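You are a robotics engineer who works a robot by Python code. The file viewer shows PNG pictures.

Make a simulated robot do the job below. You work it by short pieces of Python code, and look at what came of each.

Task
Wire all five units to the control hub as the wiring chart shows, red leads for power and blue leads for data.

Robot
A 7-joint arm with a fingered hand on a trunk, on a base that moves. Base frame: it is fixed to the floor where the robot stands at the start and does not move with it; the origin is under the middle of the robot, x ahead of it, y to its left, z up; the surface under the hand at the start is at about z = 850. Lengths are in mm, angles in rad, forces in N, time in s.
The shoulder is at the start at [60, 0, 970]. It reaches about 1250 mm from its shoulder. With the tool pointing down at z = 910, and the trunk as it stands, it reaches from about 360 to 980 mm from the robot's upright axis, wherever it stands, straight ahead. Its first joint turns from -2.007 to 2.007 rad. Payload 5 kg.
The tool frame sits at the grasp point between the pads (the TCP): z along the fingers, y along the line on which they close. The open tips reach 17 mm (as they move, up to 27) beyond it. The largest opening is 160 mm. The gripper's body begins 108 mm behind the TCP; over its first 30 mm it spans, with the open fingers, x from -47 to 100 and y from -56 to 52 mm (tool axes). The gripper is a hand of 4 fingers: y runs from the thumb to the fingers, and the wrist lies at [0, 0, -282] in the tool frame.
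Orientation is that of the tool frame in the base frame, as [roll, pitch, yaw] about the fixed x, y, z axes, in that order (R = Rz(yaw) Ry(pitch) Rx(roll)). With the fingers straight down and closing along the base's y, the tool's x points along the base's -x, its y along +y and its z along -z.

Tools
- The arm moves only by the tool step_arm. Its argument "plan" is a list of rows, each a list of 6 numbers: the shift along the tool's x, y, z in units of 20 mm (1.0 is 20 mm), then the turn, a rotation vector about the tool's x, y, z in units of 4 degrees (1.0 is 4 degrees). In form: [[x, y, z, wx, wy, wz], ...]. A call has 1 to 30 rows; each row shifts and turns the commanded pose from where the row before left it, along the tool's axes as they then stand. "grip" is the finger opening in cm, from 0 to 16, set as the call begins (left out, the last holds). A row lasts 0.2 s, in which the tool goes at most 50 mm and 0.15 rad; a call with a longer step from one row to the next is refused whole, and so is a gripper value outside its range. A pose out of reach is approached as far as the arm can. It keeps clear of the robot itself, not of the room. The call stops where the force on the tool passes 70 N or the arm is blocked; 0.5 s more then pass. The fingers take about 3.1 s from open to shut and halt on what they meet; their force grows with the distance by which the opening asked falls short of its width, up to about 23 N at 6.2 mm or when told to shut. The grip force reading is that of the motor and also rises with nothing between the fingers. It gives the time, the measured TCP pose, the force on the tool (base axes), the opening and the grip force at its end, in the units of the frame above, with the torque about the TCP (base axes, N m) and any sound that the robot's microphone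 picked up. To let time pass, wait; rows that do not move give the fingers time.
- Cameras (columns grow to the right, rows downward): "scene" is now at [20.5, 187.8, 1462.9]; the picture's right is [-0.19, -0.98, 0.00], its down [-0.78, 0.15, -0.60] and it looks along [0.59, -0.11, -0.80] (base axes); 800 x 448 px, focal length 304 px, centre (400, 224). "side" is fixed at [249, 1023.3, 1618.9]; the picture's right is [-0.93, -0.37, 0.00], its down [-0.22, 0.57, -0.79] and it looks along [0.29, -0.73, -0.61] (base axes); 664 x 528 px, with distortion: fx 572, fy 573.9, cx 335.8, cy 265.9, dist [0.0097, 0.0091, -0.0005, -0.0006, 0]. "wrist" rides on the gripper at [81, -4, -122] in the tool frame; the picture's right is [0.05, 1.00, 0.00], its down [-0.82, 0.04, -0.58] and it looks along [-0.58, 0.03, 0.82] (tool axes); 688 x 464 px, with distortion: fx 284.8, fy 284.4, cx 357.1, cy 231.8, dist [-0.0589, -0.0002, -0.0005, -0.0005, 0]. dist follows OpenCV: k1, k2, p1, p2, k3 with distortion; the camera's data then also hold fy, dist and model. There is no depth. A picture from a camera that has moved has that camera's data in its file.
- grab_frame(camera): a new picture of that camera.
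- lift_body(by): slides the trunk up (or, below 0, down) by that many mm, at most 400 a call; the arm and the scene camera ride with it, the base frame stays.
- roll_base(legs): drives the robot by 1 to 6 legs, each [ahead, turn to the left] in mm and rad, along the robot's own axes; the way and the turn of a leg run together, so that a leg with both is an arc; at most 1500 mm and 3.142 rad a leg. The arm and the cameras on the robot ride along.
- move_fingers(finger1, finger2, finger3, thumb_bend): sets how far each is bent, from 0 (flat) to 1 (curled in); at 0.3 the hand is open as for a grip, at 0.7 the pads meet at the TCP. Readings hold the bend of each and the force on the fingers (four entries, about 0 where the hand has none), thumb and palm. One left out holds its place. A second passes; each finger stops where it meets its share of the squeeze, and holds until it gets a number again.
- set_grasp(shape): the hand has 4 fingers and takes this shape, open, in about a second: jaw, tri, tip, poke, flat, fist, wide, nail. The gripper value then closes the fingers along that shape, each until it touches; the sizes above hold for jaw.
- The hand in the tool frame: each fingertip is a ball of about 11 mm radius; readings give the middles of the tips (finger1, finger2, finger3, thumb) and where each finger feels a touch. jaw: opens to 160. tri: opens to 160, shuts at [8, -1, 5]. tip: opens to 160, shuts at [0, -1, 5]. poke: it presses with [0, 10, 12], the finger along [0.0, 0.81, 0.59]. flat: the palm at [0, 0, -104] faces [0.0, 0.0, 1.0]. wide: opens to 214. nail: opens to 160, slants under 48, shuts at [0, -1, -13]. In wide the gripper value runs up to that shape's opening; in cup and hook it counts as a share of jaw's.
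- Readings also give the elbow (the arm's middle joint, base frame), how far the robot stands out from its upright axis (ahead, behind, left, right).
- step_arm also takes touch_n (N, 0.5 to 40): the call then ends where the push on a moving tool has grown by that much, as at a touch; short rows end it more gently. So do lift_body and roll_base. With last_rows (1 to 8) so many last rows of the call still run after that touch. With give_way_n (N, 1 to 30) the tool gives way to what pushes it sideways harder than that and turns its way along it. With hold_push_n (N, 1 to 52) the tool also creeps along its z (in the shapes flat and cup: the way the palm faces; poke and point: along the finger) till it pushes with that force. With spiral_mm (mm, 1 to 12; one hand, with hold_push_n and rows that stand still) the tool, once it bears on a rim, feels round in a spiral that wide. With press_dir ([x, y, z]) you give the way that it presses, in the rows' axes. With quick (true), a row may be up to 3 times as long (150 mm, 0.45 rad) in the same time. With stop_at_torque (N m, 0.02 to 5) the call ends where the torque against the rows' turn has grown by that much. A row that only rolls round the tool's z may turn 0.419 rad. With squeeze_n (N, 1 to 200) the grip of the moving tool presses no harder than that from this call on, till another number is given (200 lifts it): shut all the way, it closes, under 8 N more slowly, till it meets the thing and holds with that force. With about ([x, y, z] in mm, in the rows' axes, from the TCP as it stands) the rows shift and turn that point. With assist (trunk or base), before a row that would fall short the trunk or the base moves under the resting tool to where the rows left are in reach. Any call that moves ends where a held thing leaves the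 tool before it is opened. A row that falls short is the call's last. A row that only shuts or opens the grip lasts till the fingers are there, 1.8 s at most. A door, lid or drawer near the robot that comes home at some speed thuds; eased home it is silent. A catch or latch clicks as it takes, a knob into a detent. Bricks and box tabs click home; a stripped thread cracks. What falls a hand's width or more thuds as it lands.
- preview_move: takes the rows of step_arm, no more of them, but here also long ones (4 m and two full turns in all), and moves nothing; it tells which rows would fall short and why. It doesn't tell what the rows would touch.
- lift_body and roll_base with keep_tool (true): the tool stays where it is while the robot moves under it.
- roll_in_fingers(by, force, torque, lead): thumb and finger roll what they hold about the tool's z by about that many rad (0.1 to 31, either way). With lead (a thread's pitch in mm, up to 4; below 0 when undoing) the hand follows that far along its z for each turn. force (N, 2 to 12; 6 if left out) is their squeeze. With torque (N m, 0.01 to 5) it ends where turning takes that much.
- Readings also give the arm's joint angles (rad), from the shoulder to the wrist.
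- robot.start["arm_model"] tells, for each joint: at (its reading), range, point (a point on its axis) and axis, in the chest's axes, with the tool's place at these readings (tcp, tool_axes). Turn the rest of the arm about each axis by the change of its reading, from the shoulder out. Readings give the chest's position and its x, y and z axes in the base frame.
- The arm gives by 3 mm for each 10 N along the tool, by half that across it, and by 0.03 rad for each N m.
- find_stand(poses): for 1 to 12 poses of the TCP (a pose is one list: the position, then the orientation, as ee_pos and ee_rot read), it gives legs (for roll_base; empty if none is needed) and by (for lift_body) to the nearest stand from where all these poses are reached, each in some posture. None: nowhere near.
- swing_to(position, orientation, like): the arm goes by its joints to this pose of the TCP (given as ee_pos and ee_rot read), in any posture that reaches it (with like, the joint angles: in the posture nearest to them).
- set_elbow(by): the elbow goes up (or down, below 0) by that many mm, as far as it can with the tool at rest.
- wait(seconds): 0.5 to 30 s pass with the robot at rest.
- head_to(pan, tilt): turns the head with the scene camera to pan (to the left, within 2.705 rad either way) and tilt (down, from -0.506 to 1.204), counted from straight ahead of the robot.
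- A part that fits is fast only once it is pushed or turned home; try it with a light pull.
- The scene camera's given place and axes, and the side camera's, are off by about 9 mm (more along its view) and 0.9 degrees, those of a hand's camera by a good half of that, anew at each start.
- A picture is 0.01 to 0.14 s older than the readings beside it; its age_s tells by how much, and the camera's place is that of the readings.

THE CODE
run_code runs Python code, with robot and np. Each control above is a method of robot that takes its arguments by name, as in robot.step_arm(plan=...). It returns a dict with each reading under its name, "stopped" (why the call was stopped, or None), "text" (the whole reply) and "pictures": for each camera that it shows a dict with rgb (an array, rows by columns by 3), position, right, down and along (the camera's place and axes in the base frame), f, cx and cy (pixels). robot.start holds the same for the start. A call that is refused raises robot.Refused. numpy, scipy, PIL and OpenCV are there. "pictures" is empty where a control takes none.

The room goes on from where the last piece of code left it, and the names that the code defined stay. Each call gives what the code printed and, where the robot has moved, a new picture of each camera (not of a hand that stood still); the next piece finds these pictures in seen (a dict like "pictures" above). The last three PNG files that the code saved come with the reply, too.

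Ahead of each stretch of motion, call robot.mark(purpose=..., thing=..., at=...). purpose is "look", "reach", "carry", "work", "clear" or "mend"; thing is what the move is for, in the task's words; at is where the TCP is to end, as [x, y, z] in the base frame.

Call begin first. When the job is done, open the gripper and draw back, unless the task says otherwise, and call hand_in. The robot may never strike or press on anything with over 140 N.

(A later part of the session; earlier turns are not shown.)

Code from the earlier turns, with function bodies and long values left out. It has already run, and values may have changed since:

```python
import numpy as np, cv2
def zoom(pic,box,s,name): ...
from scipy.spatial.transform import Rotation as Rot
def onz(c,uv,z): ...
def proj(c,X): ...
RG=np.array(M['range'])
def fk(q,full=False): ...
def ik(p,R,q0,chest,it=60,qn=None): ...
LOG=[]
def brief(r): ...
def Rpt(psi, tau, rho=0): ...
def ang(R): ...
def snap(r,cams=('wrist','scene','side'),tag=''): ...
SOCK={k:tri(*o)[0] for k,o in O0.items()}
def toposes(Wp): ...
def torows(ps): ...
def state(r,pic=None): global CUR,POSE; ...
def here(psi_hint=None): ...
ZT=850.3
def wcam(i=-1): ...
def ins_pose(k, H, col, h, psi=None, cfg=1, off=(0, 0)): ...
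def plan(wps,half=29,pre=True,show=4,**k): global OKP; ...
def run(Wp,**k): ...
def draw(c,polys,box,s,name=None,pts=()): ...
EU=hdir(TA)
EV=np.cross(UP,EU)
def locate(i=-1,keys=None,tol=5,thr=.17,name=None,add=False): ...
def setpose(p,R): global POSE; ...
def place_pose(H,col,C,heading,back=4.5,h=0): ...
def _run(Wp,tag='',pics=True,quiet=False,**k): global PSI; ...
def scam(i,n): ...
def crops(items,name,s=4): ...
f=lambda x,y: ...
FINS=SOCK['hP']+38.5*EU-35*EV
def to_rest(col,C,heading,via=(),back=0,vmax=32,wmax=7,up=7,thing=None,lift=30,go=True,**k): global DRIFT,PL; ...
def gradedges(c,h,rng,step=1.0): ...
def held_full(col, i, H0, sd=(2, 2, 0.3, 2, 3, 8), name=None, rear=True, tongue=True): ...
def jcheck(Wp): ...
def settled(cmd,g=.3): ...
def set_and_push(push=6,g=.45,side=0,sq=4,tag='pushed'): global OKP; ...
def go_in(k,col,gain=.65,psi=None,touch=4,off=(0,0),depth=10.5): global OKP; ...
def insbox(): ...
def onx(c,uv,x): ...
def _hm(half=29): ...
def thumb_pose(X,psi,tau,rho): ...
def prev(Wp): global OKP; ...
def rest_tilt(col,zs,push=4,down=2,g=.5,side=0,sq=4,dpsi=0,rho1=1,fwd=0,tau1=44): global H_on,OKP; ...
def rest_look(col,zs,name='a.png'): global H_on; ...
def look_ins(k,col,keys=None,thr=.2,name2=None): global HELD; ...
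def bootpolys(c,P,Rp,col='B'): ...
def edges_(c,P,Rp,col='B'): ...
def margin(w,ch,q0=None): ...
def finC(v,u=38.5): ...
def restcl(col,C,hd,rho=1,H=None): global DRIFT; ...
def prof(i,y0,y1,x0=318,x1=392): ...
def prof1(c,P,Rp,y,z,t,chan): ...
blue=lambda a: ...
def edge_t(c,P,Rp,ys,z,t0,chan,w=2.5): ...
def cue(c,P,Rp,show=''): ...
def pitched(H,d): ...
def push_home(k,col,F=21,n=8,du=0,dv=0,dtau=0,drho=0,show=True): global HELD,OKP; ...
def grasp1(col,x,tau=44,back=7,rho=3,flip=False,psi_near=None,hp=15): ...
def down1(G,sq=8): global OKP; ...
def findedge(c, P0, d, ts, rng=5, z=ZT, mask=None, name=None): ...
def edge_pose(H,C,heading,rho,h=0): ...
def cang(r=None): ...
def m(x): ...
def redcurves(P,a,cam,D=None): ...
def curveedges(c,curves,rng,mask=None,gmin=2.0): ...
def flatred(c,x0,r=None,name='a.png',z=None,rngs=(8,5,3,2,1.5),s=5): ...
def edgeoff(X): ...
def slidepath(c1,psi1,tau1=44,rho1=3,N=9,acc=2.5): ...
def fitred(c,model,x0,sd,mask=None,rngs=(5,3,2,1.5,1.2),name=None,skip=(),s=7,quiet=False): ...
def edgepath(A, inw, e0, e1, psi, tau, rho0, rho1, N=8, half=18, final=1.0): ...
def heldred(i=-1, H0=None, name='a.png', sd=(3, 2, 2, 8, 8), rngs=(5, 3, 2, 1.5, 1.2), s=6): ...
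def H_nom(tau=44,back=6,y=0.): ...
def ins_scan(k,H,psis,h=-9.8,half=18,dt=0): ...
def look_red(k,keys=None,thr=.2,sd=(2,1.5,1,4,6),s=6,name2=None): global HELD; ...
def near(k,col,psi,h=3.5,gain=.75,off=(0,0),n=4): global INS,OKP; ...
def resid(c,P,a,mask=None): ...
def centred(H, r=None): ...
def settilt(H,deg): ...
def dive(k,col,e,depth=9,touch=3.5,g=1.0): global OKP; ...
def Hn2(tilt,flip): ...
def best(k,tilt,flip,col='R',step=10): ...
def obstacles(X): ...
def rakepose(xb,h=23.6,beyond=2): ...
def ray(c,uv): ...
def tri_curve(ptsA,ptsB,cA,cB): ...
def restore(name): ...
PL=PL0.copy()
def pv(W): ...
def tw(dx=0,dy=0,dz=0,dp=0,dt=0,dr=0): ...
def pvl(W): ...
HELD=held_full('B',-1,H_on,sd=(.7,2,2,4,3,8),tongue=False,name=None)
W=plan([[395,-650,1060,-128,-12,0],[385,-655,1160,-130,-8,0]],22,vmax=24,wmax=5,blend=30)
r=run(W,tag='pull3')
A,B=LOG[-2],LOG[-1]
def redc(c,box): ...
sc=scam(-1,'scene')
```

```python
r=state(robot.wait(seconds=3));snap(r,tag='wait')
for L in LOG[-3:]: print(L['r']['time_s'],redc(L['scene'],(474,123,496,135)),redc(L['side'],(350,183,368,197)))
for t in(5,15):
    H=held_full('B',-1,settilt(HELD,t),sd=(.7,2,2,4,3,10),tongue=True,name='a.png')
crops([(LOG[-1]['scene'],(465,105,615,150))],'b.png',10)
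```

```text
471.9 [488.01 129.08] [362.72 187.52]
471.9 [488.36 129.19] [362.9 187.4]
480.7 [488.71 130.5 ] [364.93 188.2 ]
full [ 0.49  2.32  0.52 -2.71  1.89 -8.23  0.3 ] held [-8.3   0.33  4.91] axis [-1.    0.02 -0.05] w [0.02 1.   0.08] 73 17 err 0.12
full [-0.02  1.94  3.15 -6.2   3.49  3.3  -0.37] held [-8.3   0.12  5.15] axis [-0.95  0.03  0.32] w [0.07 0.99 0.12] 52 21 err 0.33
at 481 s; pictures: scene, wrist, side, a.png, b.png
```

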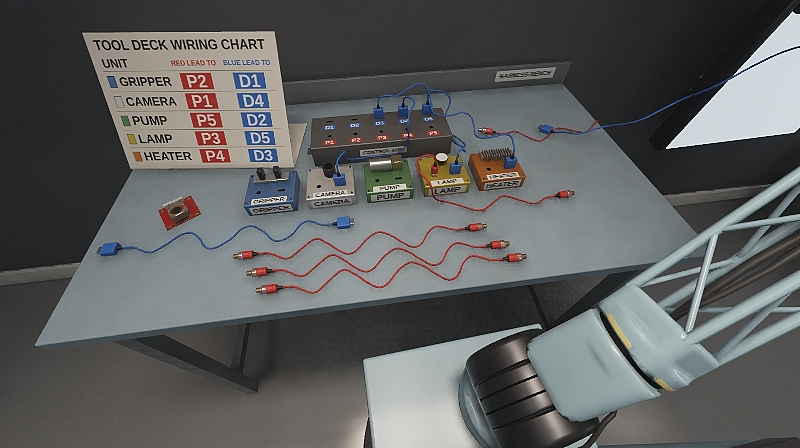

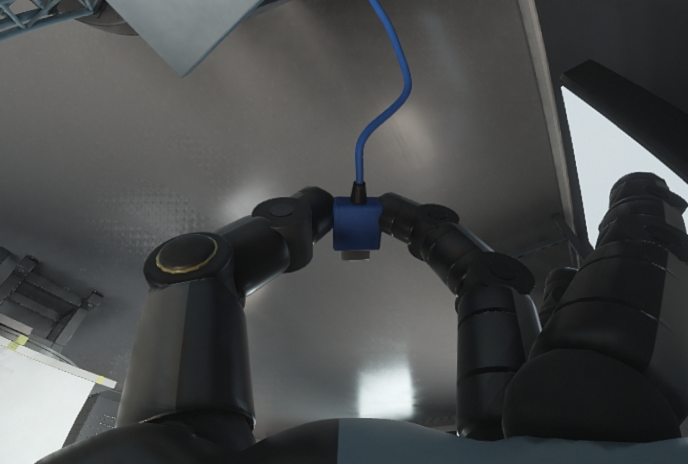

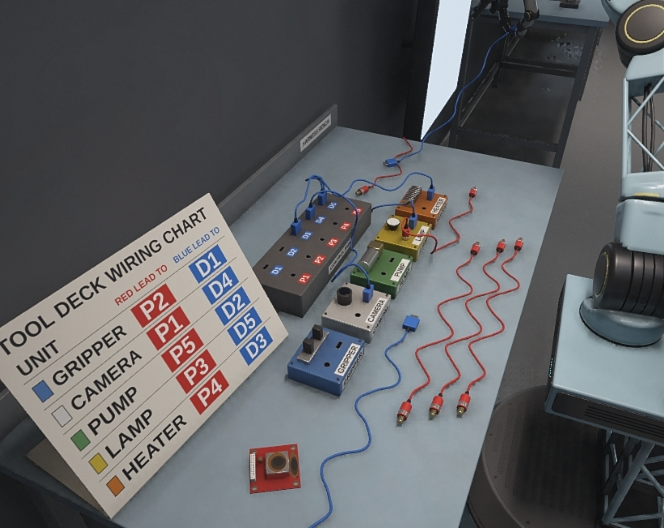

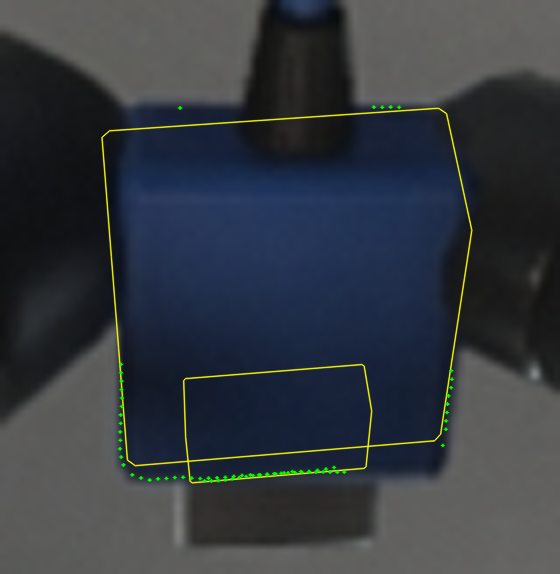

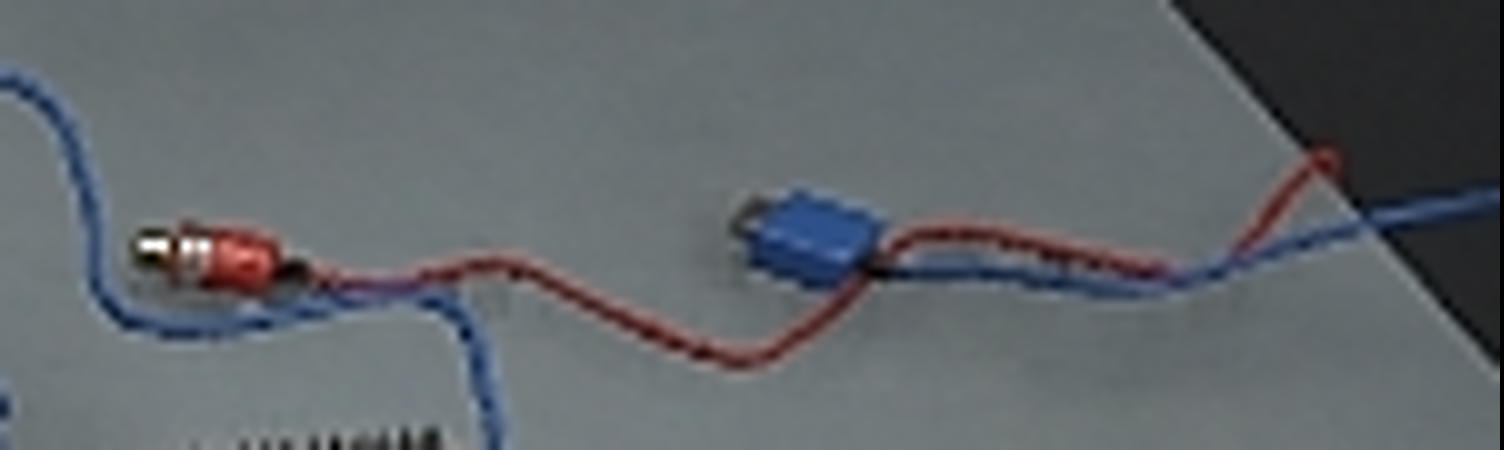

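```python
ch=np.array(CUR['chest position']);q0=np.array(CUR['joint angles'])
T=np.array([580,-400,1130,-105,0,0.]);R=Rpt(*T[3:])
q1,e=ik(T[:3],R,[.58,.4,0,1.2,0,1.5,-.4],ch);print(np.round(q1,2),e)
for f in np.linspace(0,1,9):
    p,Rr=fk(q0+(q1-q0)*f);print(np.round(p+ch),np.round(ang(Rr)),'dist to B5a %.0f'%np.linalg.norm(p+ch-[622,-365,857]))
print(Rot.from_matrix(R).as_euler('xyz'))
```

```text
[ 0.6   0.4  -0.02  1.12  0.01  1.63 -0.36] 2.604143182548036e-05
[ 392. -653. 1160.] [-129.   -8.   -0.] dist to B5a 477
[ 440. -616. 1145.] [-124.   -9.   -3.] dist to B5a 423
[ 478. -579. 1131.] [-119.   -8.   -5.] dist to B5a 376
[ 509. -543. 1121.] [-115.   -8.   -6.] dist to B5a 338
[ 532. -509. 1114.] [-112.   -6.   -6.] dist to B5a 308
[ 550. -478. 1111.] [-110.   -5.   -6.] dist to B5a 287
[ 564. -449. 1113.] [-108.   -4.   -5.] dist to B5a 276
[ 573. -423. 1119.] [-106.   -2.   -3.] dist to B5a 273
[ 580. -400. 1130.] [-105.   -0.    0.] dist to B5a 278
[3.14 0.   1.31]
at 481 s; pictures: none, as the robot has not moved
```

```python
T=np.array([480,-320,1120,-105,0,0.]);R=Rpt(*T[3:])
q1,e=ik(T[:3],R,[.58,.2,0,1.4,0,1.5,-.4],ch);print(np.round(q1,2),e)
robot.mark(purpose='carry',thing='blue lead',at=T[:3].tolist())
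try:
    r=state(robot.swing_to(position=T[:3].tolist(),orientation=Rot.from_matrix(R).as_euler('xyz').tolist(),like=q1.tolist()));PSI=-105;brief(r);snap(r,tag='swung')
    crops([(LOG[-1]['scene'],(465,95,615,160))],'b.png',9)
except robot.Refused as ex: print('refused',ex)
```

```text
[ 0.59  0.11 -0.02  1.53  0.    1.5  -0.34] 1.6393011006685144e-05
refused it found no way there; nothing moved
at 481 s; pictures: scene, wrist, side
```

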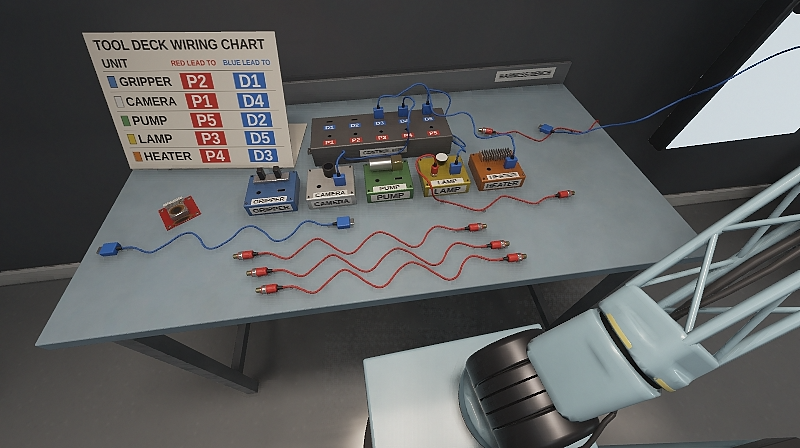

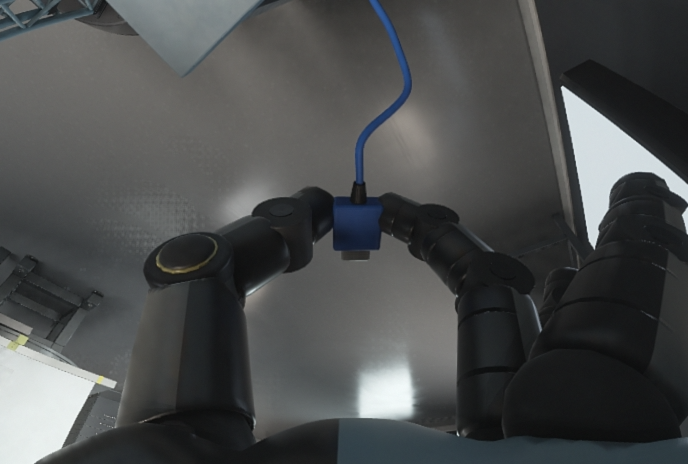

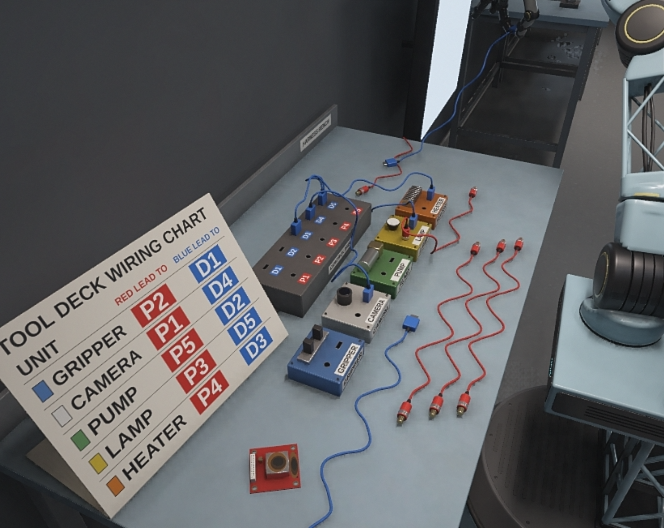

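```python
print([(i,k) for i,L in enumerate(LOG) for k in L['r']['text'].split('\n') if 'leant' in k])
def jrows(qs):
    ps=[fk(np.array(q,float)) for q in qs];return torows(ps)
q0=np.array(CUR['joint angles'])
for j2,j4 in((-.25,1.6),(0,1.5),(.3,1.2),(.8,.8),(1.2,.6),(1.5,.6),(1.8,.5),(2.1,.5)):
    qa=np.array([1.35,j2,0,j4,0,1.0,0]);qb=qa.copy();qb[0]=.3
    qs=[q0+(qa-q0)*f for f in np.linspace(0,1,7)]+[qa+(qb-qa)*f for f in np.linspace(0,1,12)[1:]]
    try: print(j2,robot.preview_move(plan=jrows(qs))['text'].split('\n')[0][:230])
    except robot.Refused as ex: print(j2,'refused',ex)
```

```text
[(139, 'the upper arm leant on something, up to 11 N'), (140, 'the upper arm leant on something, up to 18 N')]
-0.25 would fall short: row 10, 11, 12, 13, 14, 15, 16, 17 (row 10: the arm would meet the robot's body; short by 4.0 mm and 0.0 rad; another posture of the arm reaches the last pose; with assist the robot looks for a place from which t
0 every row is in reach
0.3 would fall short: row 17 (row 17: the arm would meet the robot's body; short by 20.0 mm and 0.017 rad; another posture of the arm reaches the last pose; with assist the robot looks for a place from which the rows are in reach)
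0.8 would fall short: row 14, 15, 16, 17 (row 14: the arm would meet the robot's body; short by 84.0 mm and 0.087 rad; another posture of the arm reaches the last pose; with assist the robot looks for a place from which the rows are i
1.2 would fall short: row 12, 13, 14, 15, 16, 17 (row 12: the arm would meet the robot's body; short by 23.0 mm and 0.017 rad; another posture of the arm reaches the last pose; with assist the robot looks for a place from which the ro
1.5 would fall short: row 12, 13, 14, 15, 16, 17 (row 12: the arm would meet the robot's body; short by 23.0 mm and 0.017 rad; another posture of the arm reaches the last pose; with assist the robot looks for a place from which the ro
1.8 would fall short: row 11, 12, 13, 14, 15, 16, 17 (row 11: the arm would meet the robot's body; short by 26.0 mm and 0.035 rad; another posture of the arm reaches the last pose; with assist the robot looks for a place from which th
2.1 would fall short: row 6, 7, 8, 9, 10, 11, 12, 13, 14, 15, 16, 17 (row 6: the arm would meet the robot's body; short by 146.0 mm and 0.087 rad; the last pose is in reach with the trunk moved by -100.0 mm; with assist the robot look
at 485 s; pictures: scene, wrist, side
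```

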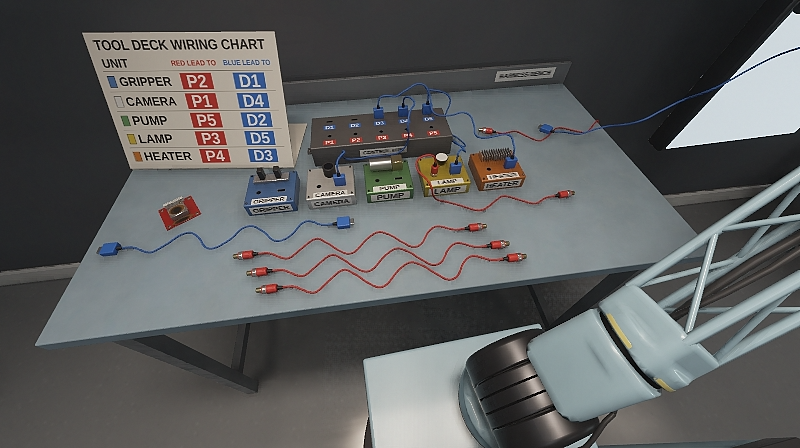

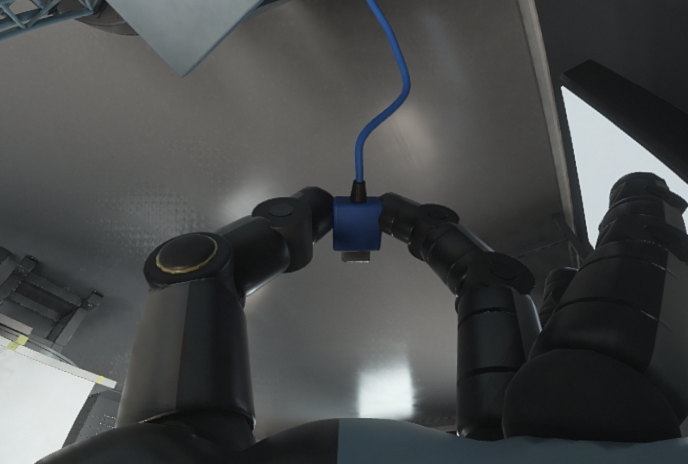

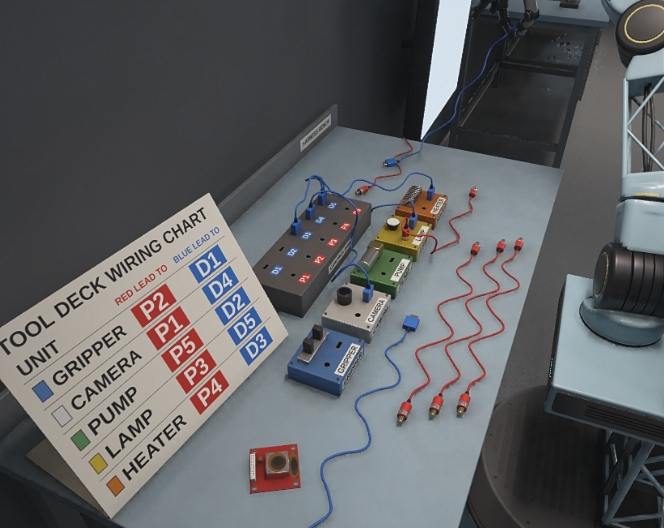

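```python
robot.mark(purpose='look',thing='the shoulder, to see what blocks the arm',at=here()[:3].round().tolist())
r=robot.head_to(pan=-1.9,tilt=1.2);g=robot.grab_frame(camera='scene')['pictures']['scene'];SH=g
zoom(g,(0,0,800,448),2,'a.png');print(g['position'],g['along'],g['right'])
print(proj(g,[[17,-2,902],[17,-2,802]]))
```

```text
[-121.5  145.9 1372.6] [-0.12 -0.34 -0.93] [-0.94  0.33  0.  ]
[[284.45 277.44]
 [303.48 288.08]]
at 487 s; pictures: scene, wrist, side, a.png
```

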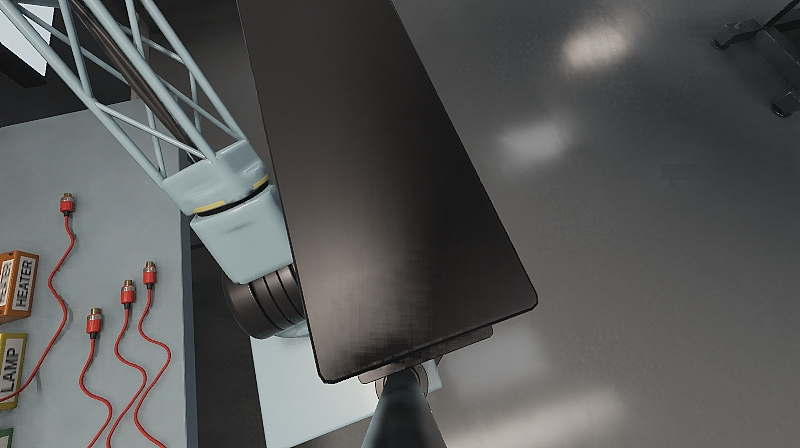

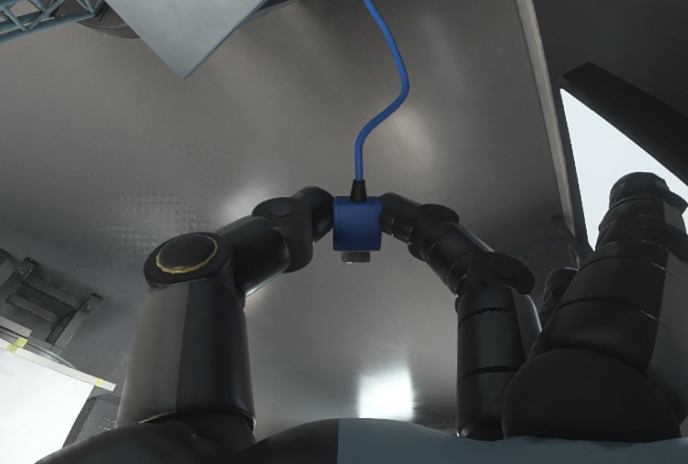

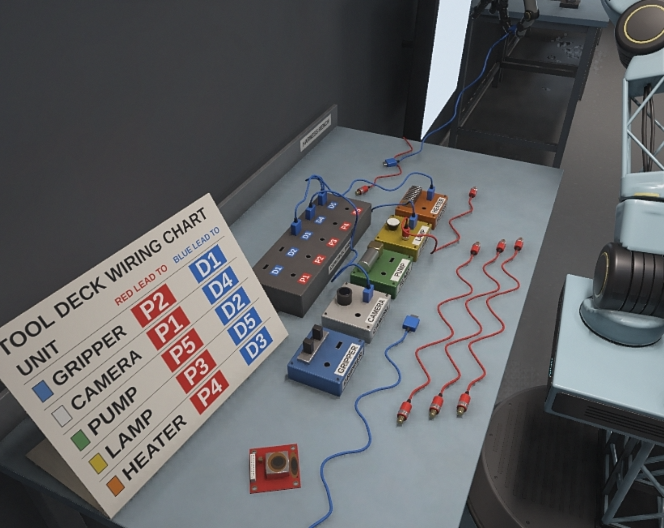

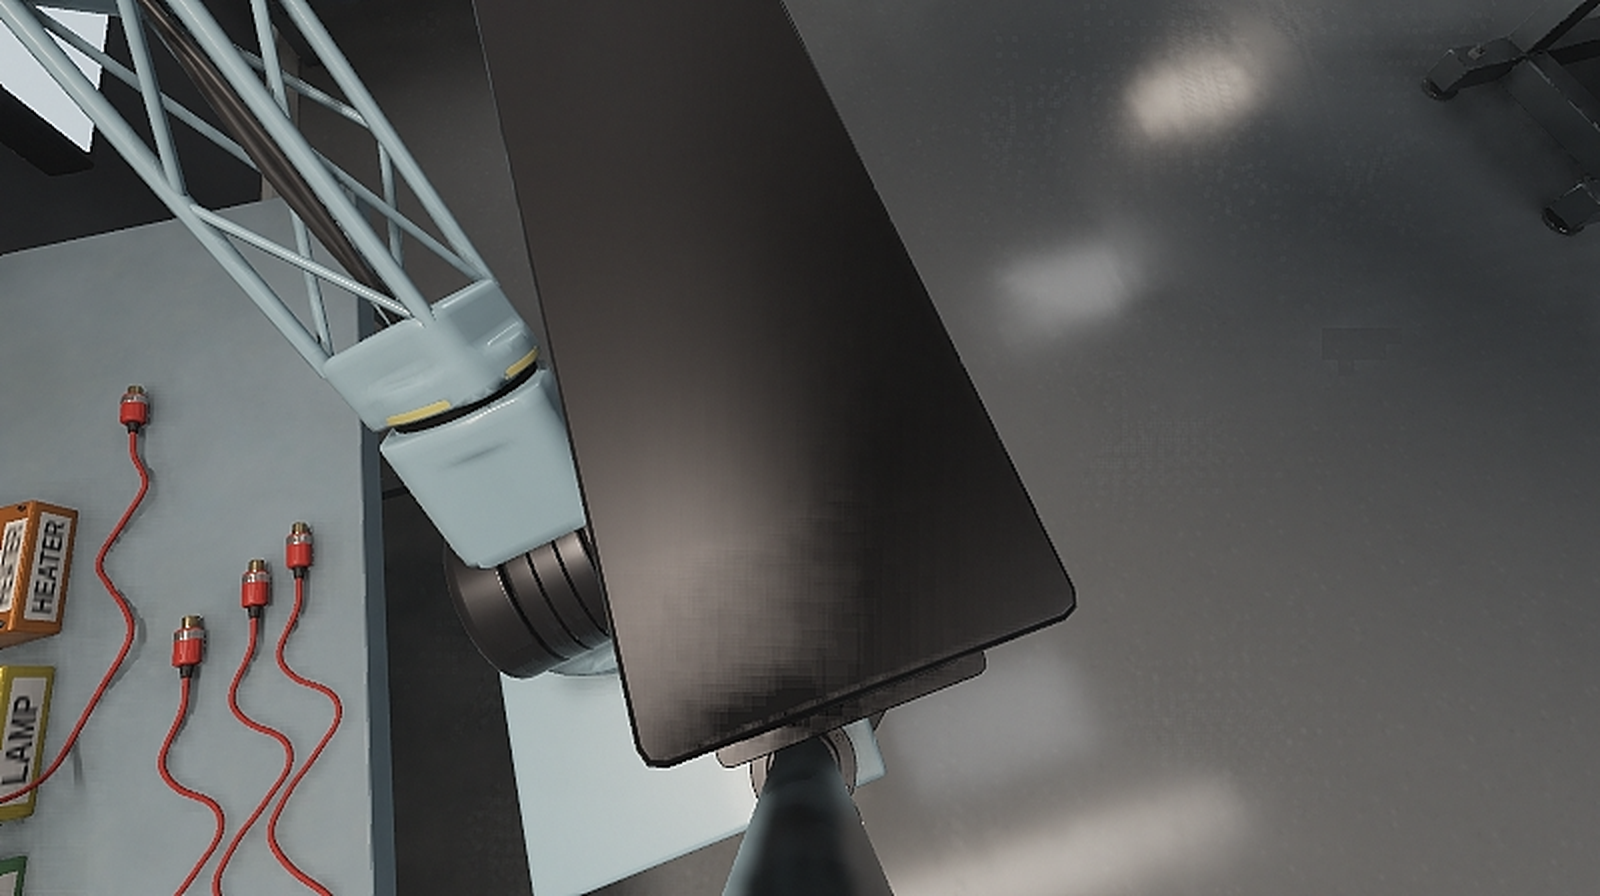

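```python
RG[0]=(1.09,1.95)
def Rz(t): c,s=np.cos(t),np.sin(t);return np.array([[c,-s,0],[s,c,0],[0,0,1.]])
def stand():
    x,y,t=CUR['robot x, y, heading'];c=CUR['chest position'];return np.array([c[0],c[1],c[2],t])
def tolocal(p,R,S): Z=Rz(-S[3]);return Z@(np.array(p)-S[:3]),Z@R
def simq(Wp,q=None,S=None):
    q=np.array(CUR['joint angles']) if q is None else q;S=stand() if S is None else S;Q=[];E=[]
    for p,R in toposes(Wp):
        q,e=ik(*tolocal(p,R,S),q,np.zeros(3),it=25);Q.append(q);E.append(e)
    return np.array(Q),np.array(E)
def postures(w,S):
    p,R=tolocal(w[:3],Rpt(*w[3:6]),S);out=[]
    wr=p-282*R[:,2];az=-np.arctan2(wr[1],wr[0]-60)
    for j1 in(1.2,1.5,1.8):
        for j7 in(-1.8,0,1.8):
            q,e=ik(p,R,[j1,.5,1.5*(j1-az),1.5,0,1.,j7],np.zeros(3),it=40)
            if e<1e-3 and q[1]>-.12 and q[5]>-.3:
                m=np.minimum(q-RG[:,0],RG[:,1]-q);m[0]+=.15;out.append((m.min(),q))
    out.sort(key=lambda a:-a[0]);return out
H44=Hn2(44,True);H44n=Hn2(44,False)
PL_={'fins0':[517,-128,916,-95,0,0],'finsF':[517,-128,916,-95,-44,0],'finsN':[517,-140,916,-96,44,0],'pD':ins_pose('pD',H44,'B',0),'D2':ins_pose('D2',H44n,'B',0),'B5a':[625,-365,870,-110,0,0],'hP':ins_pose('hP',H44,'R',0,psi=-25),'R5hang':[640,-570,760,-180,46,0],'R5a':[655,-215,870,-100,0,0]}
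import time;t0=time.time()
for S in([-236,-106,902,1.0],[-236,-130,902,1.2],[-236,-60,902,1.1]):
    print(S)
    for k,w in PL_.items():
        o=postures(np.array(w,float),np.array(S));print('  ',k,np.round(w[3:5]),'%.2f'%o[0][0] if o else None,np.round(o[0][1],2) if o else '')
print(time.time()-t0)
```

```text
[-236, -106, 902, 1.0]
   fins0 [-95   0] 0.55 [ 1.55  0.59  0.7   1.43 -0.38  1.26  0.26]
   finsF [-95 -44] 0.35 [ 1.29  0.71  0.73  1.44 -1.1   1.65  0.69]
   finsN [-96  44] 0.53 [ 1.47  0.62  0.13  1.42  0.68  1.38 -0.47]
   pD [-183.   46.] 0.00 [ 1.73  1.31  1.88  2.1  -1.99  1.6   3.  ]
   D2 [ -3. -46.] 0.40 [ 1.34  0.89  1.19  1.44 -1.6   0.98 -0.32]
   B5a [-110    0] 0.55 [ 1.51  0.94  0.42  0.79 -0.34  1.46  0.13]
   hP [-205.   46.] None 
   R5hang [-180   46] 0.55 [ 1.55  0.91 -0.22  1.27  1.26  0.64  0.  ]
   R5a [-100    0] 0.50 [ 1.44  0.95  0.67  0.86 -0.53  1.46  0.22]
[-236, -130, 902, 1.2]
   fins0 [-95   0] 0.53 [ 1.47  0.53  0.29  1.4  -0.16  1.23  0.13]
   finsF [-95 -44] 0.39 [ 1.38  0.7   0.59  1.39 -1.03  1.62  0.66]
   finsN [-96  44] 0.57 [ 1.51  0.62 -0.06  1.41  0.78  1.42 -0.51]
   pD [-183.   46.] None 
   D2 [ -3. -46.] 0.52 [ 1.46  0.85  1.07  1.38 -1.52  0.92 -0.33]
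   B5a [-110    0] 0.56 [ 1.52  0.93 -0.04  0.77  0.03  1.45  0.  ]
   hP [-205.   46.] None 
   R5hang [-180   46] 0.56 [ 1.5   0.98 -0.63  1.29  1.56  0.83 -0.04]
   R5a [-100    0] 0.56 [ 1.52  0.93  0.41  0.82 -0.33  1.44  0.15]
[-236, -60, 902, 1.1]
   fins0 [-95   0] 0.54 [ 1.48  0.54  0.32  1.39 -0.17  1.24  0.05]
   finsF [-95 -44] 0.44 [ 1.39  0.67  0.61  1.45 -1.07  1.56  0.62]
   finsN [-96  44] 0.52 [ 1.51  0.66 -0.04  1.34  0.74  1.49 -0.54]
   pD [-183.   46.] None 
   D2 [ -3. -46.] 0.56 [ 1.5   0.84  1.13  1.47 -1.54  0.89 -0.36]
   B5a [-110    0] 0.49 [ 1.51  1.01  0.01  0.61 -0.    1.52 -0.06]
   hP [-205.   46.] None 
   R5hang [-180   46] 0.57 [ 1.53  1.04 -0.58  1.12  1.48  0.87  0.03]
   R5a [-100    0] 0.53 [ 1.5   0.96  0.44  0.76 -0.36  1.47  0.08]
1.9105956554412842
at 487 s; pictures: none, as the robot has not moved
```

```python
def postures(w,S,seeds=None):
    p,R=tolocal(w[:3],Rpt(*w[3:6]),S);out=[]
    wr=p-282*R[:,2];az=-np.arctan2(wr[1],wr[0]-60)
    for j1 in(1.15,1.5,1.85):
        for j5,j6,j7 in((0,1,-1.8),(0,1,0),(0,1,1.8),(0,-.6,1.8),(1.5,-.8,.5),(-1.5,-.8,-.5),(1.5,.8,.5)):
            q,e=ik(p,R,[j1,.4,1.3*(j1-az),1.7,j5,j6,j7],np.zeros(3),it=30)
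            if e<1e-3 and q[1]>-.12:
                m=np.minimum(q-RG[:,0],RG[:,1]-q);m[0]+=.15;out.append((m.min(),q))
    out.sort(key=lambda a:-a[0]);return out
def showp(w,S,tag=''):
    o=postures(np.array(w,float),np.array(S,float));s=''
    for sg in(1,-1):
        l=[a for a in o if a[1][5]*sg>0];s+='  %.2f %s'%(l[0][0],np.round(l[0][1],2)) if l else '  none'
    print('  ',tag,s)
for S in([-236,-106,902,1.0],[-250,-100,902,1.4],[-260,0,902,1.3],[-260,100,902,1.3],[-300,-100,902,1.4]):
    print(S)
    for k in('pD','hP','finsF','B5a'): showp(PL_[k],S,k)
```

```text
[-236, -106, 902, 1.0]
   pD   none  0.46 [ 1.64  0.36  1.12  2.1   1.61 -0.59  0.07]
   hP   none  0.43 [ 1.67  0.21  0.77  2.14  1.72 -0.48  0.11]
   finsF   0.35 [ 1.29  0.7   0.72  1.44 -1.1   1.65  0.69]  0.34 [ 1.28  0.7   0.71  1.44  2.05 -1.64 -2.45]
   B5a   0.55 [ 1.52  0.94  0.43  0.79 -0.35  1.46  0.14]  0.11 [ 1.09  1.   -0.75  0.79 -2.53 -1.51  2.89]
[-250, -100, 902, 1.4]
   pD   0.06 [ 1.09  0.24 -0.05  2.02 -1.14  0.24  2.94]  0.47 [ 1.63  0.28  0.58  2.02  1.77 -0.39 -0.05]
   hP   0.02 [ 1.09  0.23 -0.35  2.05 -1.08  0.26  2.98]  0.49 [ 1.61  0.22  0.23  2.05  1.85 -0.37 -0.01]
   finsF   0.49 [ 1.45  0.69  0.31  1.32 -0.92  1.51  0.54]  0.39 [ 1.43  0.68  0.27  1.32  2.24 -1.5  -2.61]
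   B5a   0.39 [ 1.71  1.11 -0.23  0.42  0.2   1.62 -0.06]  0.03 [ 1.6   1.17 -0.86  0.43 -2.36 -1.68  2.97]
[-260, 0, 902, 1.3]
   pD   0.26 [ 1.2   0.22 -0.02  2.06 -0.95  0.12  2.61]  0.46 [ 1.64  0.24  0.48  2.06  1.86 -0.22 -0.24]
   hP   0.31 [ 1.29  0.25 -0.23  2.02 -0.92  0.16  2.69]  0.47 [ 1.63  0.24  0.16  2.02  1.95 -0.23 -0.23]
   finsF   0.56 [ 1.5   0.68  0.34  1.34 -0.98  1.44  0.46]  0.40 [ 1.7   0.76  0.7   1.34  1.96 -1.59 -2.6 ]
   B5a   none  none
[-260, 100, 902, 1.3]
   pD   0.51 [ 1.57  0.22  0.18  2.05 -0.07  0.07  1.6 ]  0.36 [ 1.3   0.22 -0.12  2.05 -2.41 -0.09 -2.32]
   hP   0.58 [ 1.52  0.29 -0.16  1.96 -0.11  0.1   1.76]  0.29 [ 1.23  0.32 -0.51  1.96 -2.37 -0.13 -2.21]
   finsF   0.58 [ 1.52  0.68  0.17  1.32 -0.92  1.31  0.33]  0.28 [ 1.77  0.74  0.6   1.32  1.97 -1.47 -2.72]
   B5a   none  none
[-300, -100, 902, 1.4]
   pD   0.19 [ 1.13  0.32 -0.04  1.9  -0.99  0.25  2.76]  0.48 [ 1.62  0.37  0.57  1.9   1.82 -0.42 -0.15]
   hP   0.18 [ 1.13  0.32 -0.32  1.93 -0.92  0.27  2.83]  0.48 [ 1.62  0.31  0.26  1.93  1.91 -0.41 -0.09]
   finsF   0.46 [ 1.4   0.79  0.25  1.12 -0.9   1.55  0.45]  0.33 [ 1.57  0.84  0.59  1.12  2.02 -1.67 -2.61]
   B5a   none  none
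at 487 s; pictures: none, as the robot has not moved
```

```python
robot.mark(purpose='carry',thing='blue lead (base backs round to a side-on stand)',at=[559,-91,1160])
robot.head_to(pan=-1.25,tilt=.72)
r=state(robot.roll_base(legs=[[-215,1.0]]));PSI=-73;brief(r);print(r['robot x, y, heading'],[l for l in r['text'].split('\n') if 'lean' in l or 'bump' in l])
if not r['stopped']:
    r=state(robot.roll_base(legs=[[-85,.5]],keep_tool=True));brief(r);print(r['robot x, y, heading'],r['elbow'],[l for l in r['text'].split('\n') if 'lean' in l or 'bump' in l])
snap(r,tag='side-on')
crops([(LOG[-1]['side'],(290,110,480,230))],'a.png',6)
```

```text
t 492.1 stop None pos [ 561.9  -91.  1162.1] psi/tau/roll [-72.9  -7.8  -0.3] F [ 1.2 -0.6 -0.2] open 137.2 gf 21.5
  bend [0.0, 0.67, 0.04, 0.65] ff [0.0, 21.8, 0.0, 0.0, 21.8, 0.1] tips [-0.1, 18.2, 5.2] [0.3, -20.8, 2.0] q [ 1.45  0.74  1.2   0.81 -0.88  1.92 -0.01]
[-224.4, -91.9, 0.984] []
t 497.0 stop None pos [ 561.8  -91.1 1162.4] psi/tau/roll [-72.9  -8.   -0.4] F [-0.1  0.1  0.3] open 137.2 gf 22.0
  bend [0.0, 0.67, 0.04, 0.65] ff [0.0, 21.7, 0.1, 0.0, 21.7, 0.0] tips [-0.1, 18.2, 5.2] [0.3, -20.8, 2.0] q [ 1.52  0.85  0.83  0.36 -0.83  2.02 -0.16]
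[-250.0, -167.3, 1.432] [154.7, -106.8, 1208.5] []
at 498 s; pictures: scene, wrist, side, a.png
```

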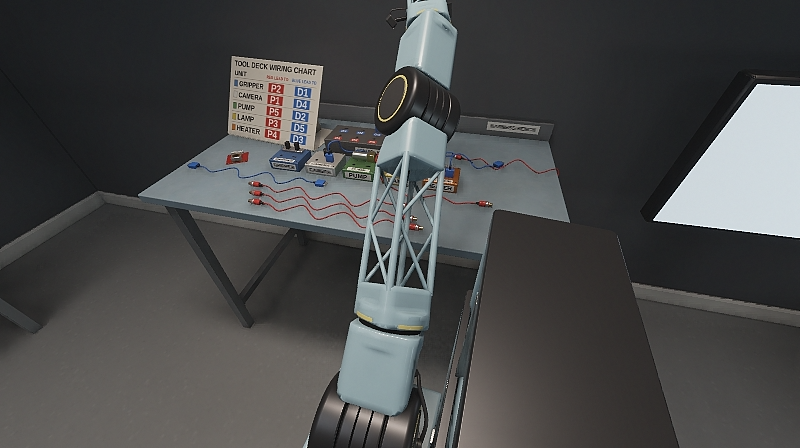

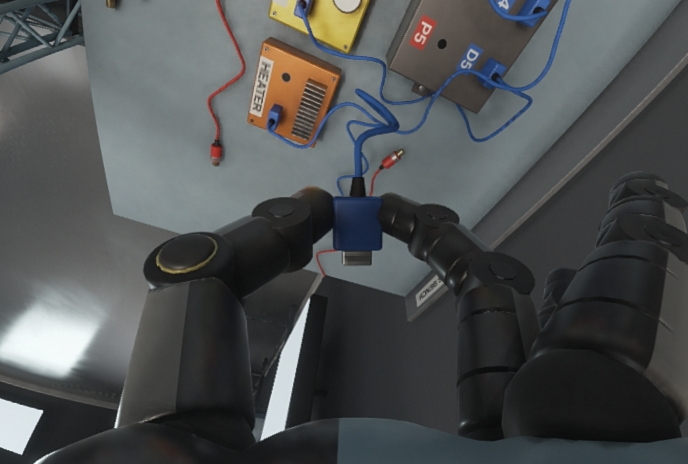

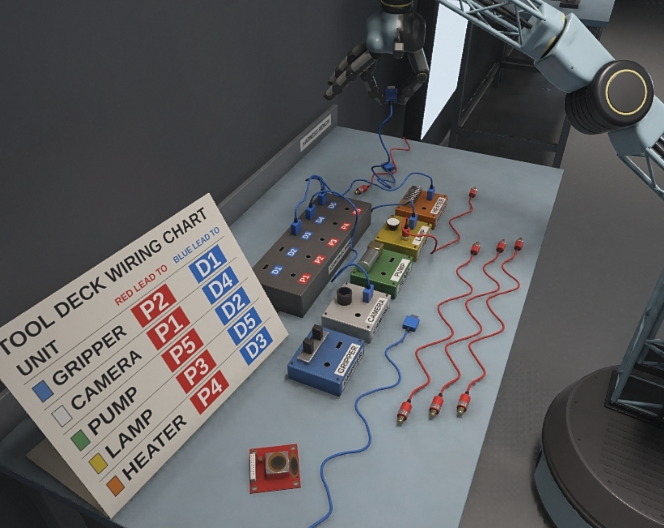

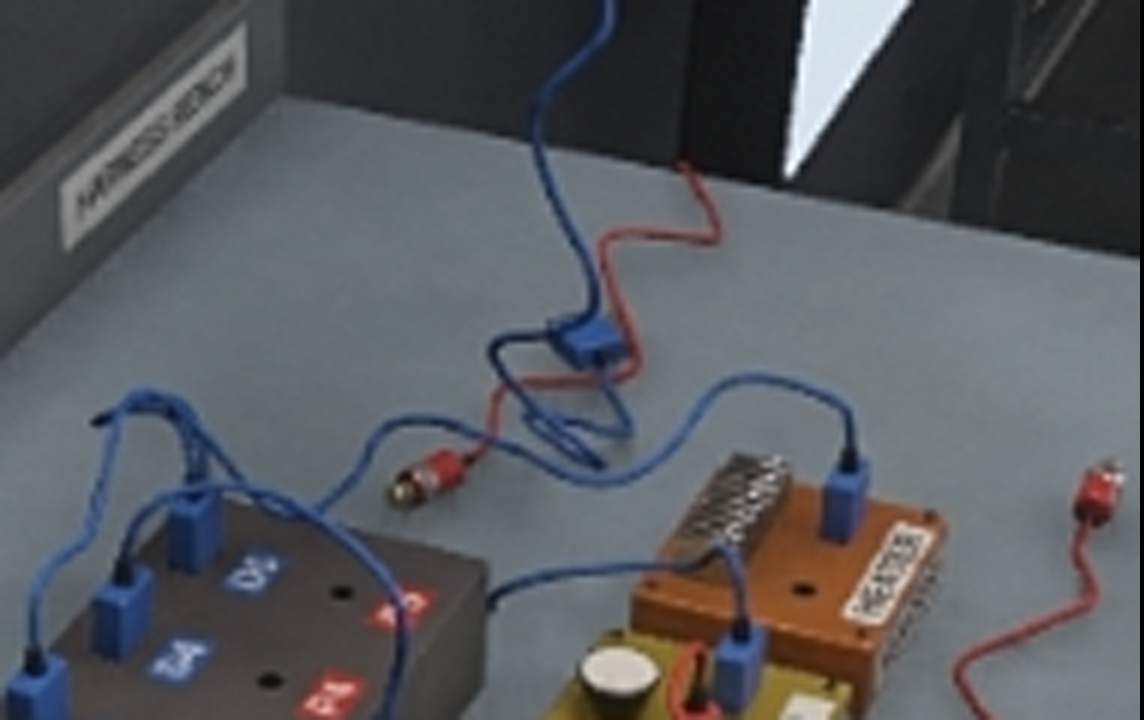

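```python
def Hb(tilt,flip,back=8,y=0.,dz=0):
    t=np.radians(tilt);a=np.array([(-1 if flip else 1)*np.cos(t),0,np.sin(t)]);w=np.array([0,1. if flip else -1.,0]);return np.array([0,y,5.+dz])+back*a,np.array([a,w,np.cross(a,w)]).T
for t in(-8,-16):
    H=held_full('B',-1,Hb(t,True),sd=(1.5,2,1,3,3,10),tongue=True,name='a.png')
p,R,c=locate(-1,None,thr=.25)
```

```text
full [-0.47  0.5  -0.09 -1.47  1.59  0.6   0.  ] held [-7.47  0.75  4.15] axis [-0.99  0.03 -0.13] w [0.02 1.   0.03] 73 29 err 0.15
full [-0.94 -0.07 -0.62  0.88  4.14 -8.25  0.35] held [-6.35  0.5   2.59] axis [-0.91  0.07 -0.41] w [0.07 1.   0.01] 77 35 err 0.13
locate [ 0.93  0.29  0.13 -1.02  3.21 -0.1 ] {'P5': (np.float64(0.05), [0.0, -0.0]), 'hP': (np.float64(0.04), [0.0, 0.0])}
at 498 s; pictures: a.png
```

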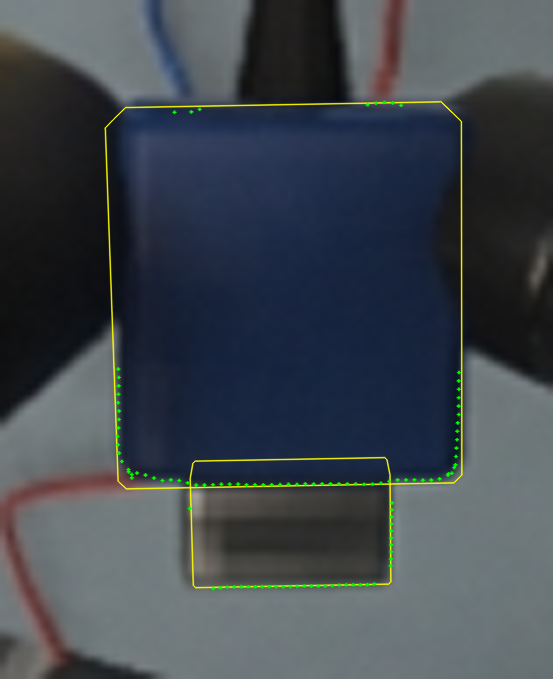

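```python
def lean(r): 
    l=[x for x in r['text'].split('\n') if 'leant' in x or 'bump' in x or x.startswith('out of reach')]
    if l: print('!!',l)
if '_run0' not in globals(): _run0=_run
def _run(Wp,tag='',pics=True,quiet=False,**k):
    r=_run0(Wp,tag=tag,pics=pics,quiet=quiet,**k);lean(r);return r
HELD=held_full('B',-1,Hb(-23,True,6.8,.3),sd=(1.5,1,1,2,3,6),tongue=True,name=None)
W=to_rest('B',finC(-3),268,via=[[530,-120,1020,-90,12,0]],lift=-20,up=9,go=False);jcheck(W)
robot.mark(purpose='carry',thing='blue lead',at=PL[:3].round().tolist())
r=run(W,tag='over rest');print(r.get('touch'))
p,R,c=locate(-1,None,thr=.2);setpose(p,R);HELD=held_full('B',-1,HELD,sd=(1.5,1,1,2,3,8),tongue=True,name='a.png');PL=place_pose(HELD,'B',finC(-3),268,0);print('PL-here',PL-here())
crops([(LOG[-1]['side'],(290,110,480,230))],'b.png',6)
```

```text
full [ 0.03 -0.27 -0.3   0.54  3.76 -1.51  0.33] held [-6.23  0.49  2.47] axis [-0.91  0.07 -0.41] w [0.06 1.   0.02] 75 42 err 0.18
place [ 514.91 -129.84  916.04  -95.75   24.49   -0.59] [(np.float64(-3.0), 'hub', 'f1d'), (np.float64(-1.9), 'feat h', 'f2'), (np.float64(0.6), 'unit h', 'nail'), (np.float64(16.7), 'plug lP', 'cam')]
clear: feat h/f2 5.9@12, feat h/thumb 7.6@12, feat h/nail 14.4@12, unit h/nail 18.2@12
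12 rows; every row is in reach
joint margins [0.   0.94 1.73 0.31 2.15 0.   2.82] j2min 0.62 ikerr 0.000 end [ 1.95  0.63  0.54  1.33  0.12  1.25 -0.  ]
t 503.2 stop None pos [ 515.8 -127.3  921.6] psi/tau/roll [-95.9  24.5  -0.6] F [-1.   0.4  0.1] open 137.2 gf 20.9
  bend [0.0, 0.67, 0.04, 0.65] ff [0.1, 21.1, 0.0, 0.0, 20.7, 0.0] tips [-0.1, 18.2, 5.2] [0.3, -20.8, 2.0] q [ 1.76  0.59  0.23  1.33  0.31  1.27 -0.13]
  miss [ 1.43  2.27 -2.03 -0.09  0.05 -0.02] []
[None, [0.3, 13.8, 5.3], None, [-0.7, -12.4, 3.9]]
locate [0. 0. 0. 0. 0. 0.] {}
full [-0.39  0.1  -0.39 -0.04 -0.75  2.57  0.06] held [-6.2   0.48  3.27] axis [-0.93  0.05 -0.37] w [0.05 1.   0.01] 64 44 err 0.08
PL-here [-1.5  -2.47 -6.45  0.82 -2.61  0.2 ]
at 504 s; pictures: scene, wrist, side, a.png, b.png
```

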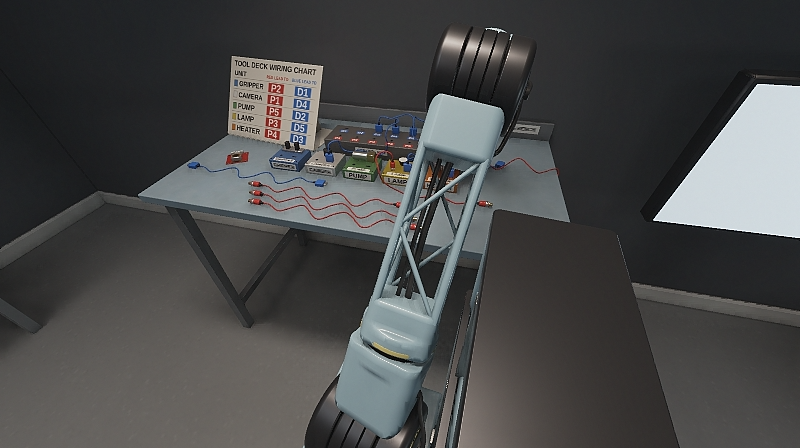

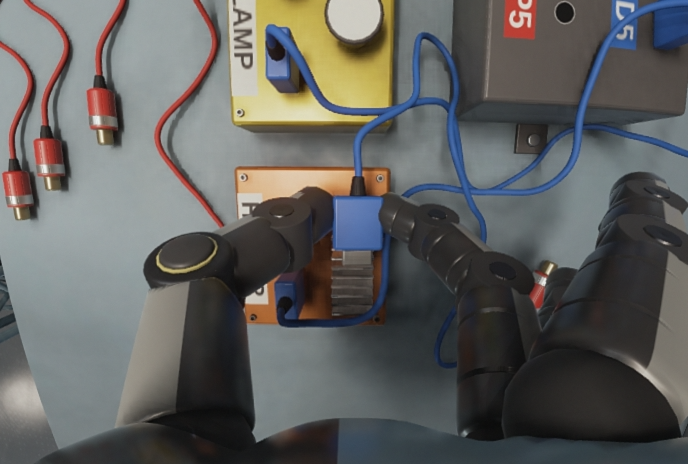

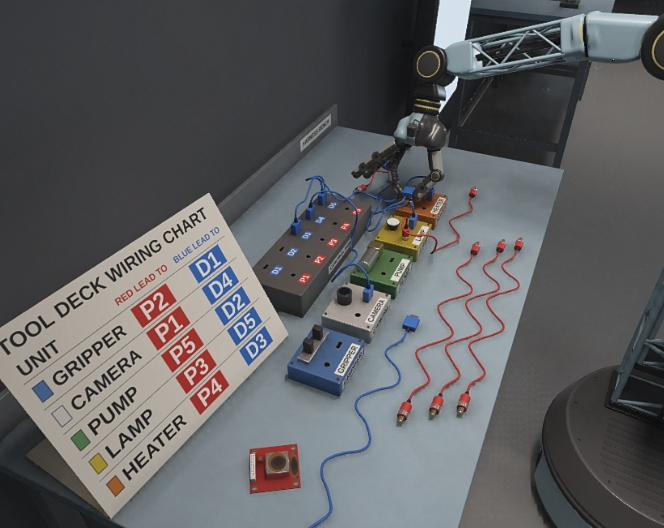

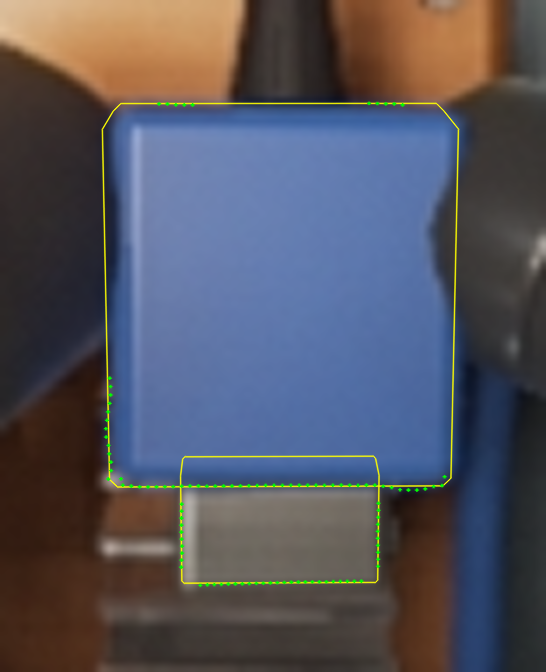

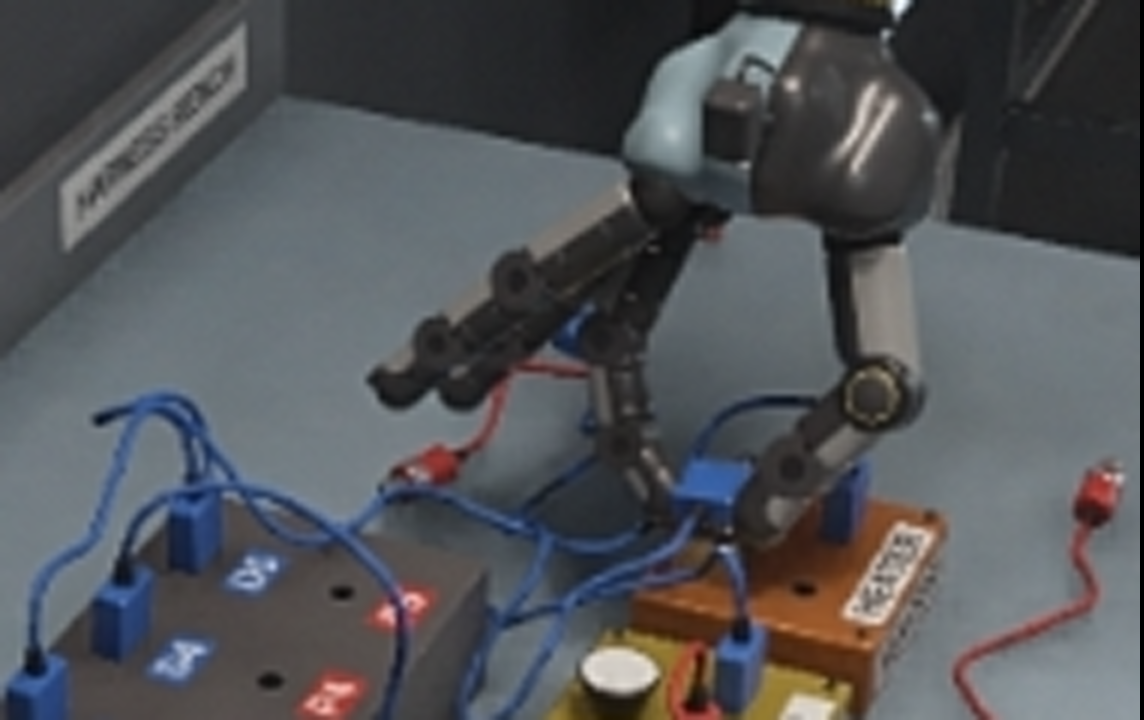

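```python
print(FINS if 'FINS' in globals() else None)
c=wcam(-1);hp=SOCK['hP']
def rect(o,u0,u1,v0,v1,z): return np.array([np.r_[(o+u*EU+v*EV)[:2],z] for u,v in((u0,v0),(u1,v0),(u1,v1),(u0,v1))])
polys=[(proj(c,rect(hp,26.5,50.5,-62.5,10.5,904.9)),(0,255,0)),(proj(c,rect(hp,-35.7,62,-79,29,886.9)),(0,255,255)),(proj(c,rect(SOCK['lP'],-35.7,62,-79,29,886.9)),(0,255,255))]
draw(c,polys,(220,90,520,340),5,'a.png');0
```

```text
[ 513.03 -166.45  904.9 ]
at 504 s; pictures: a.png
```

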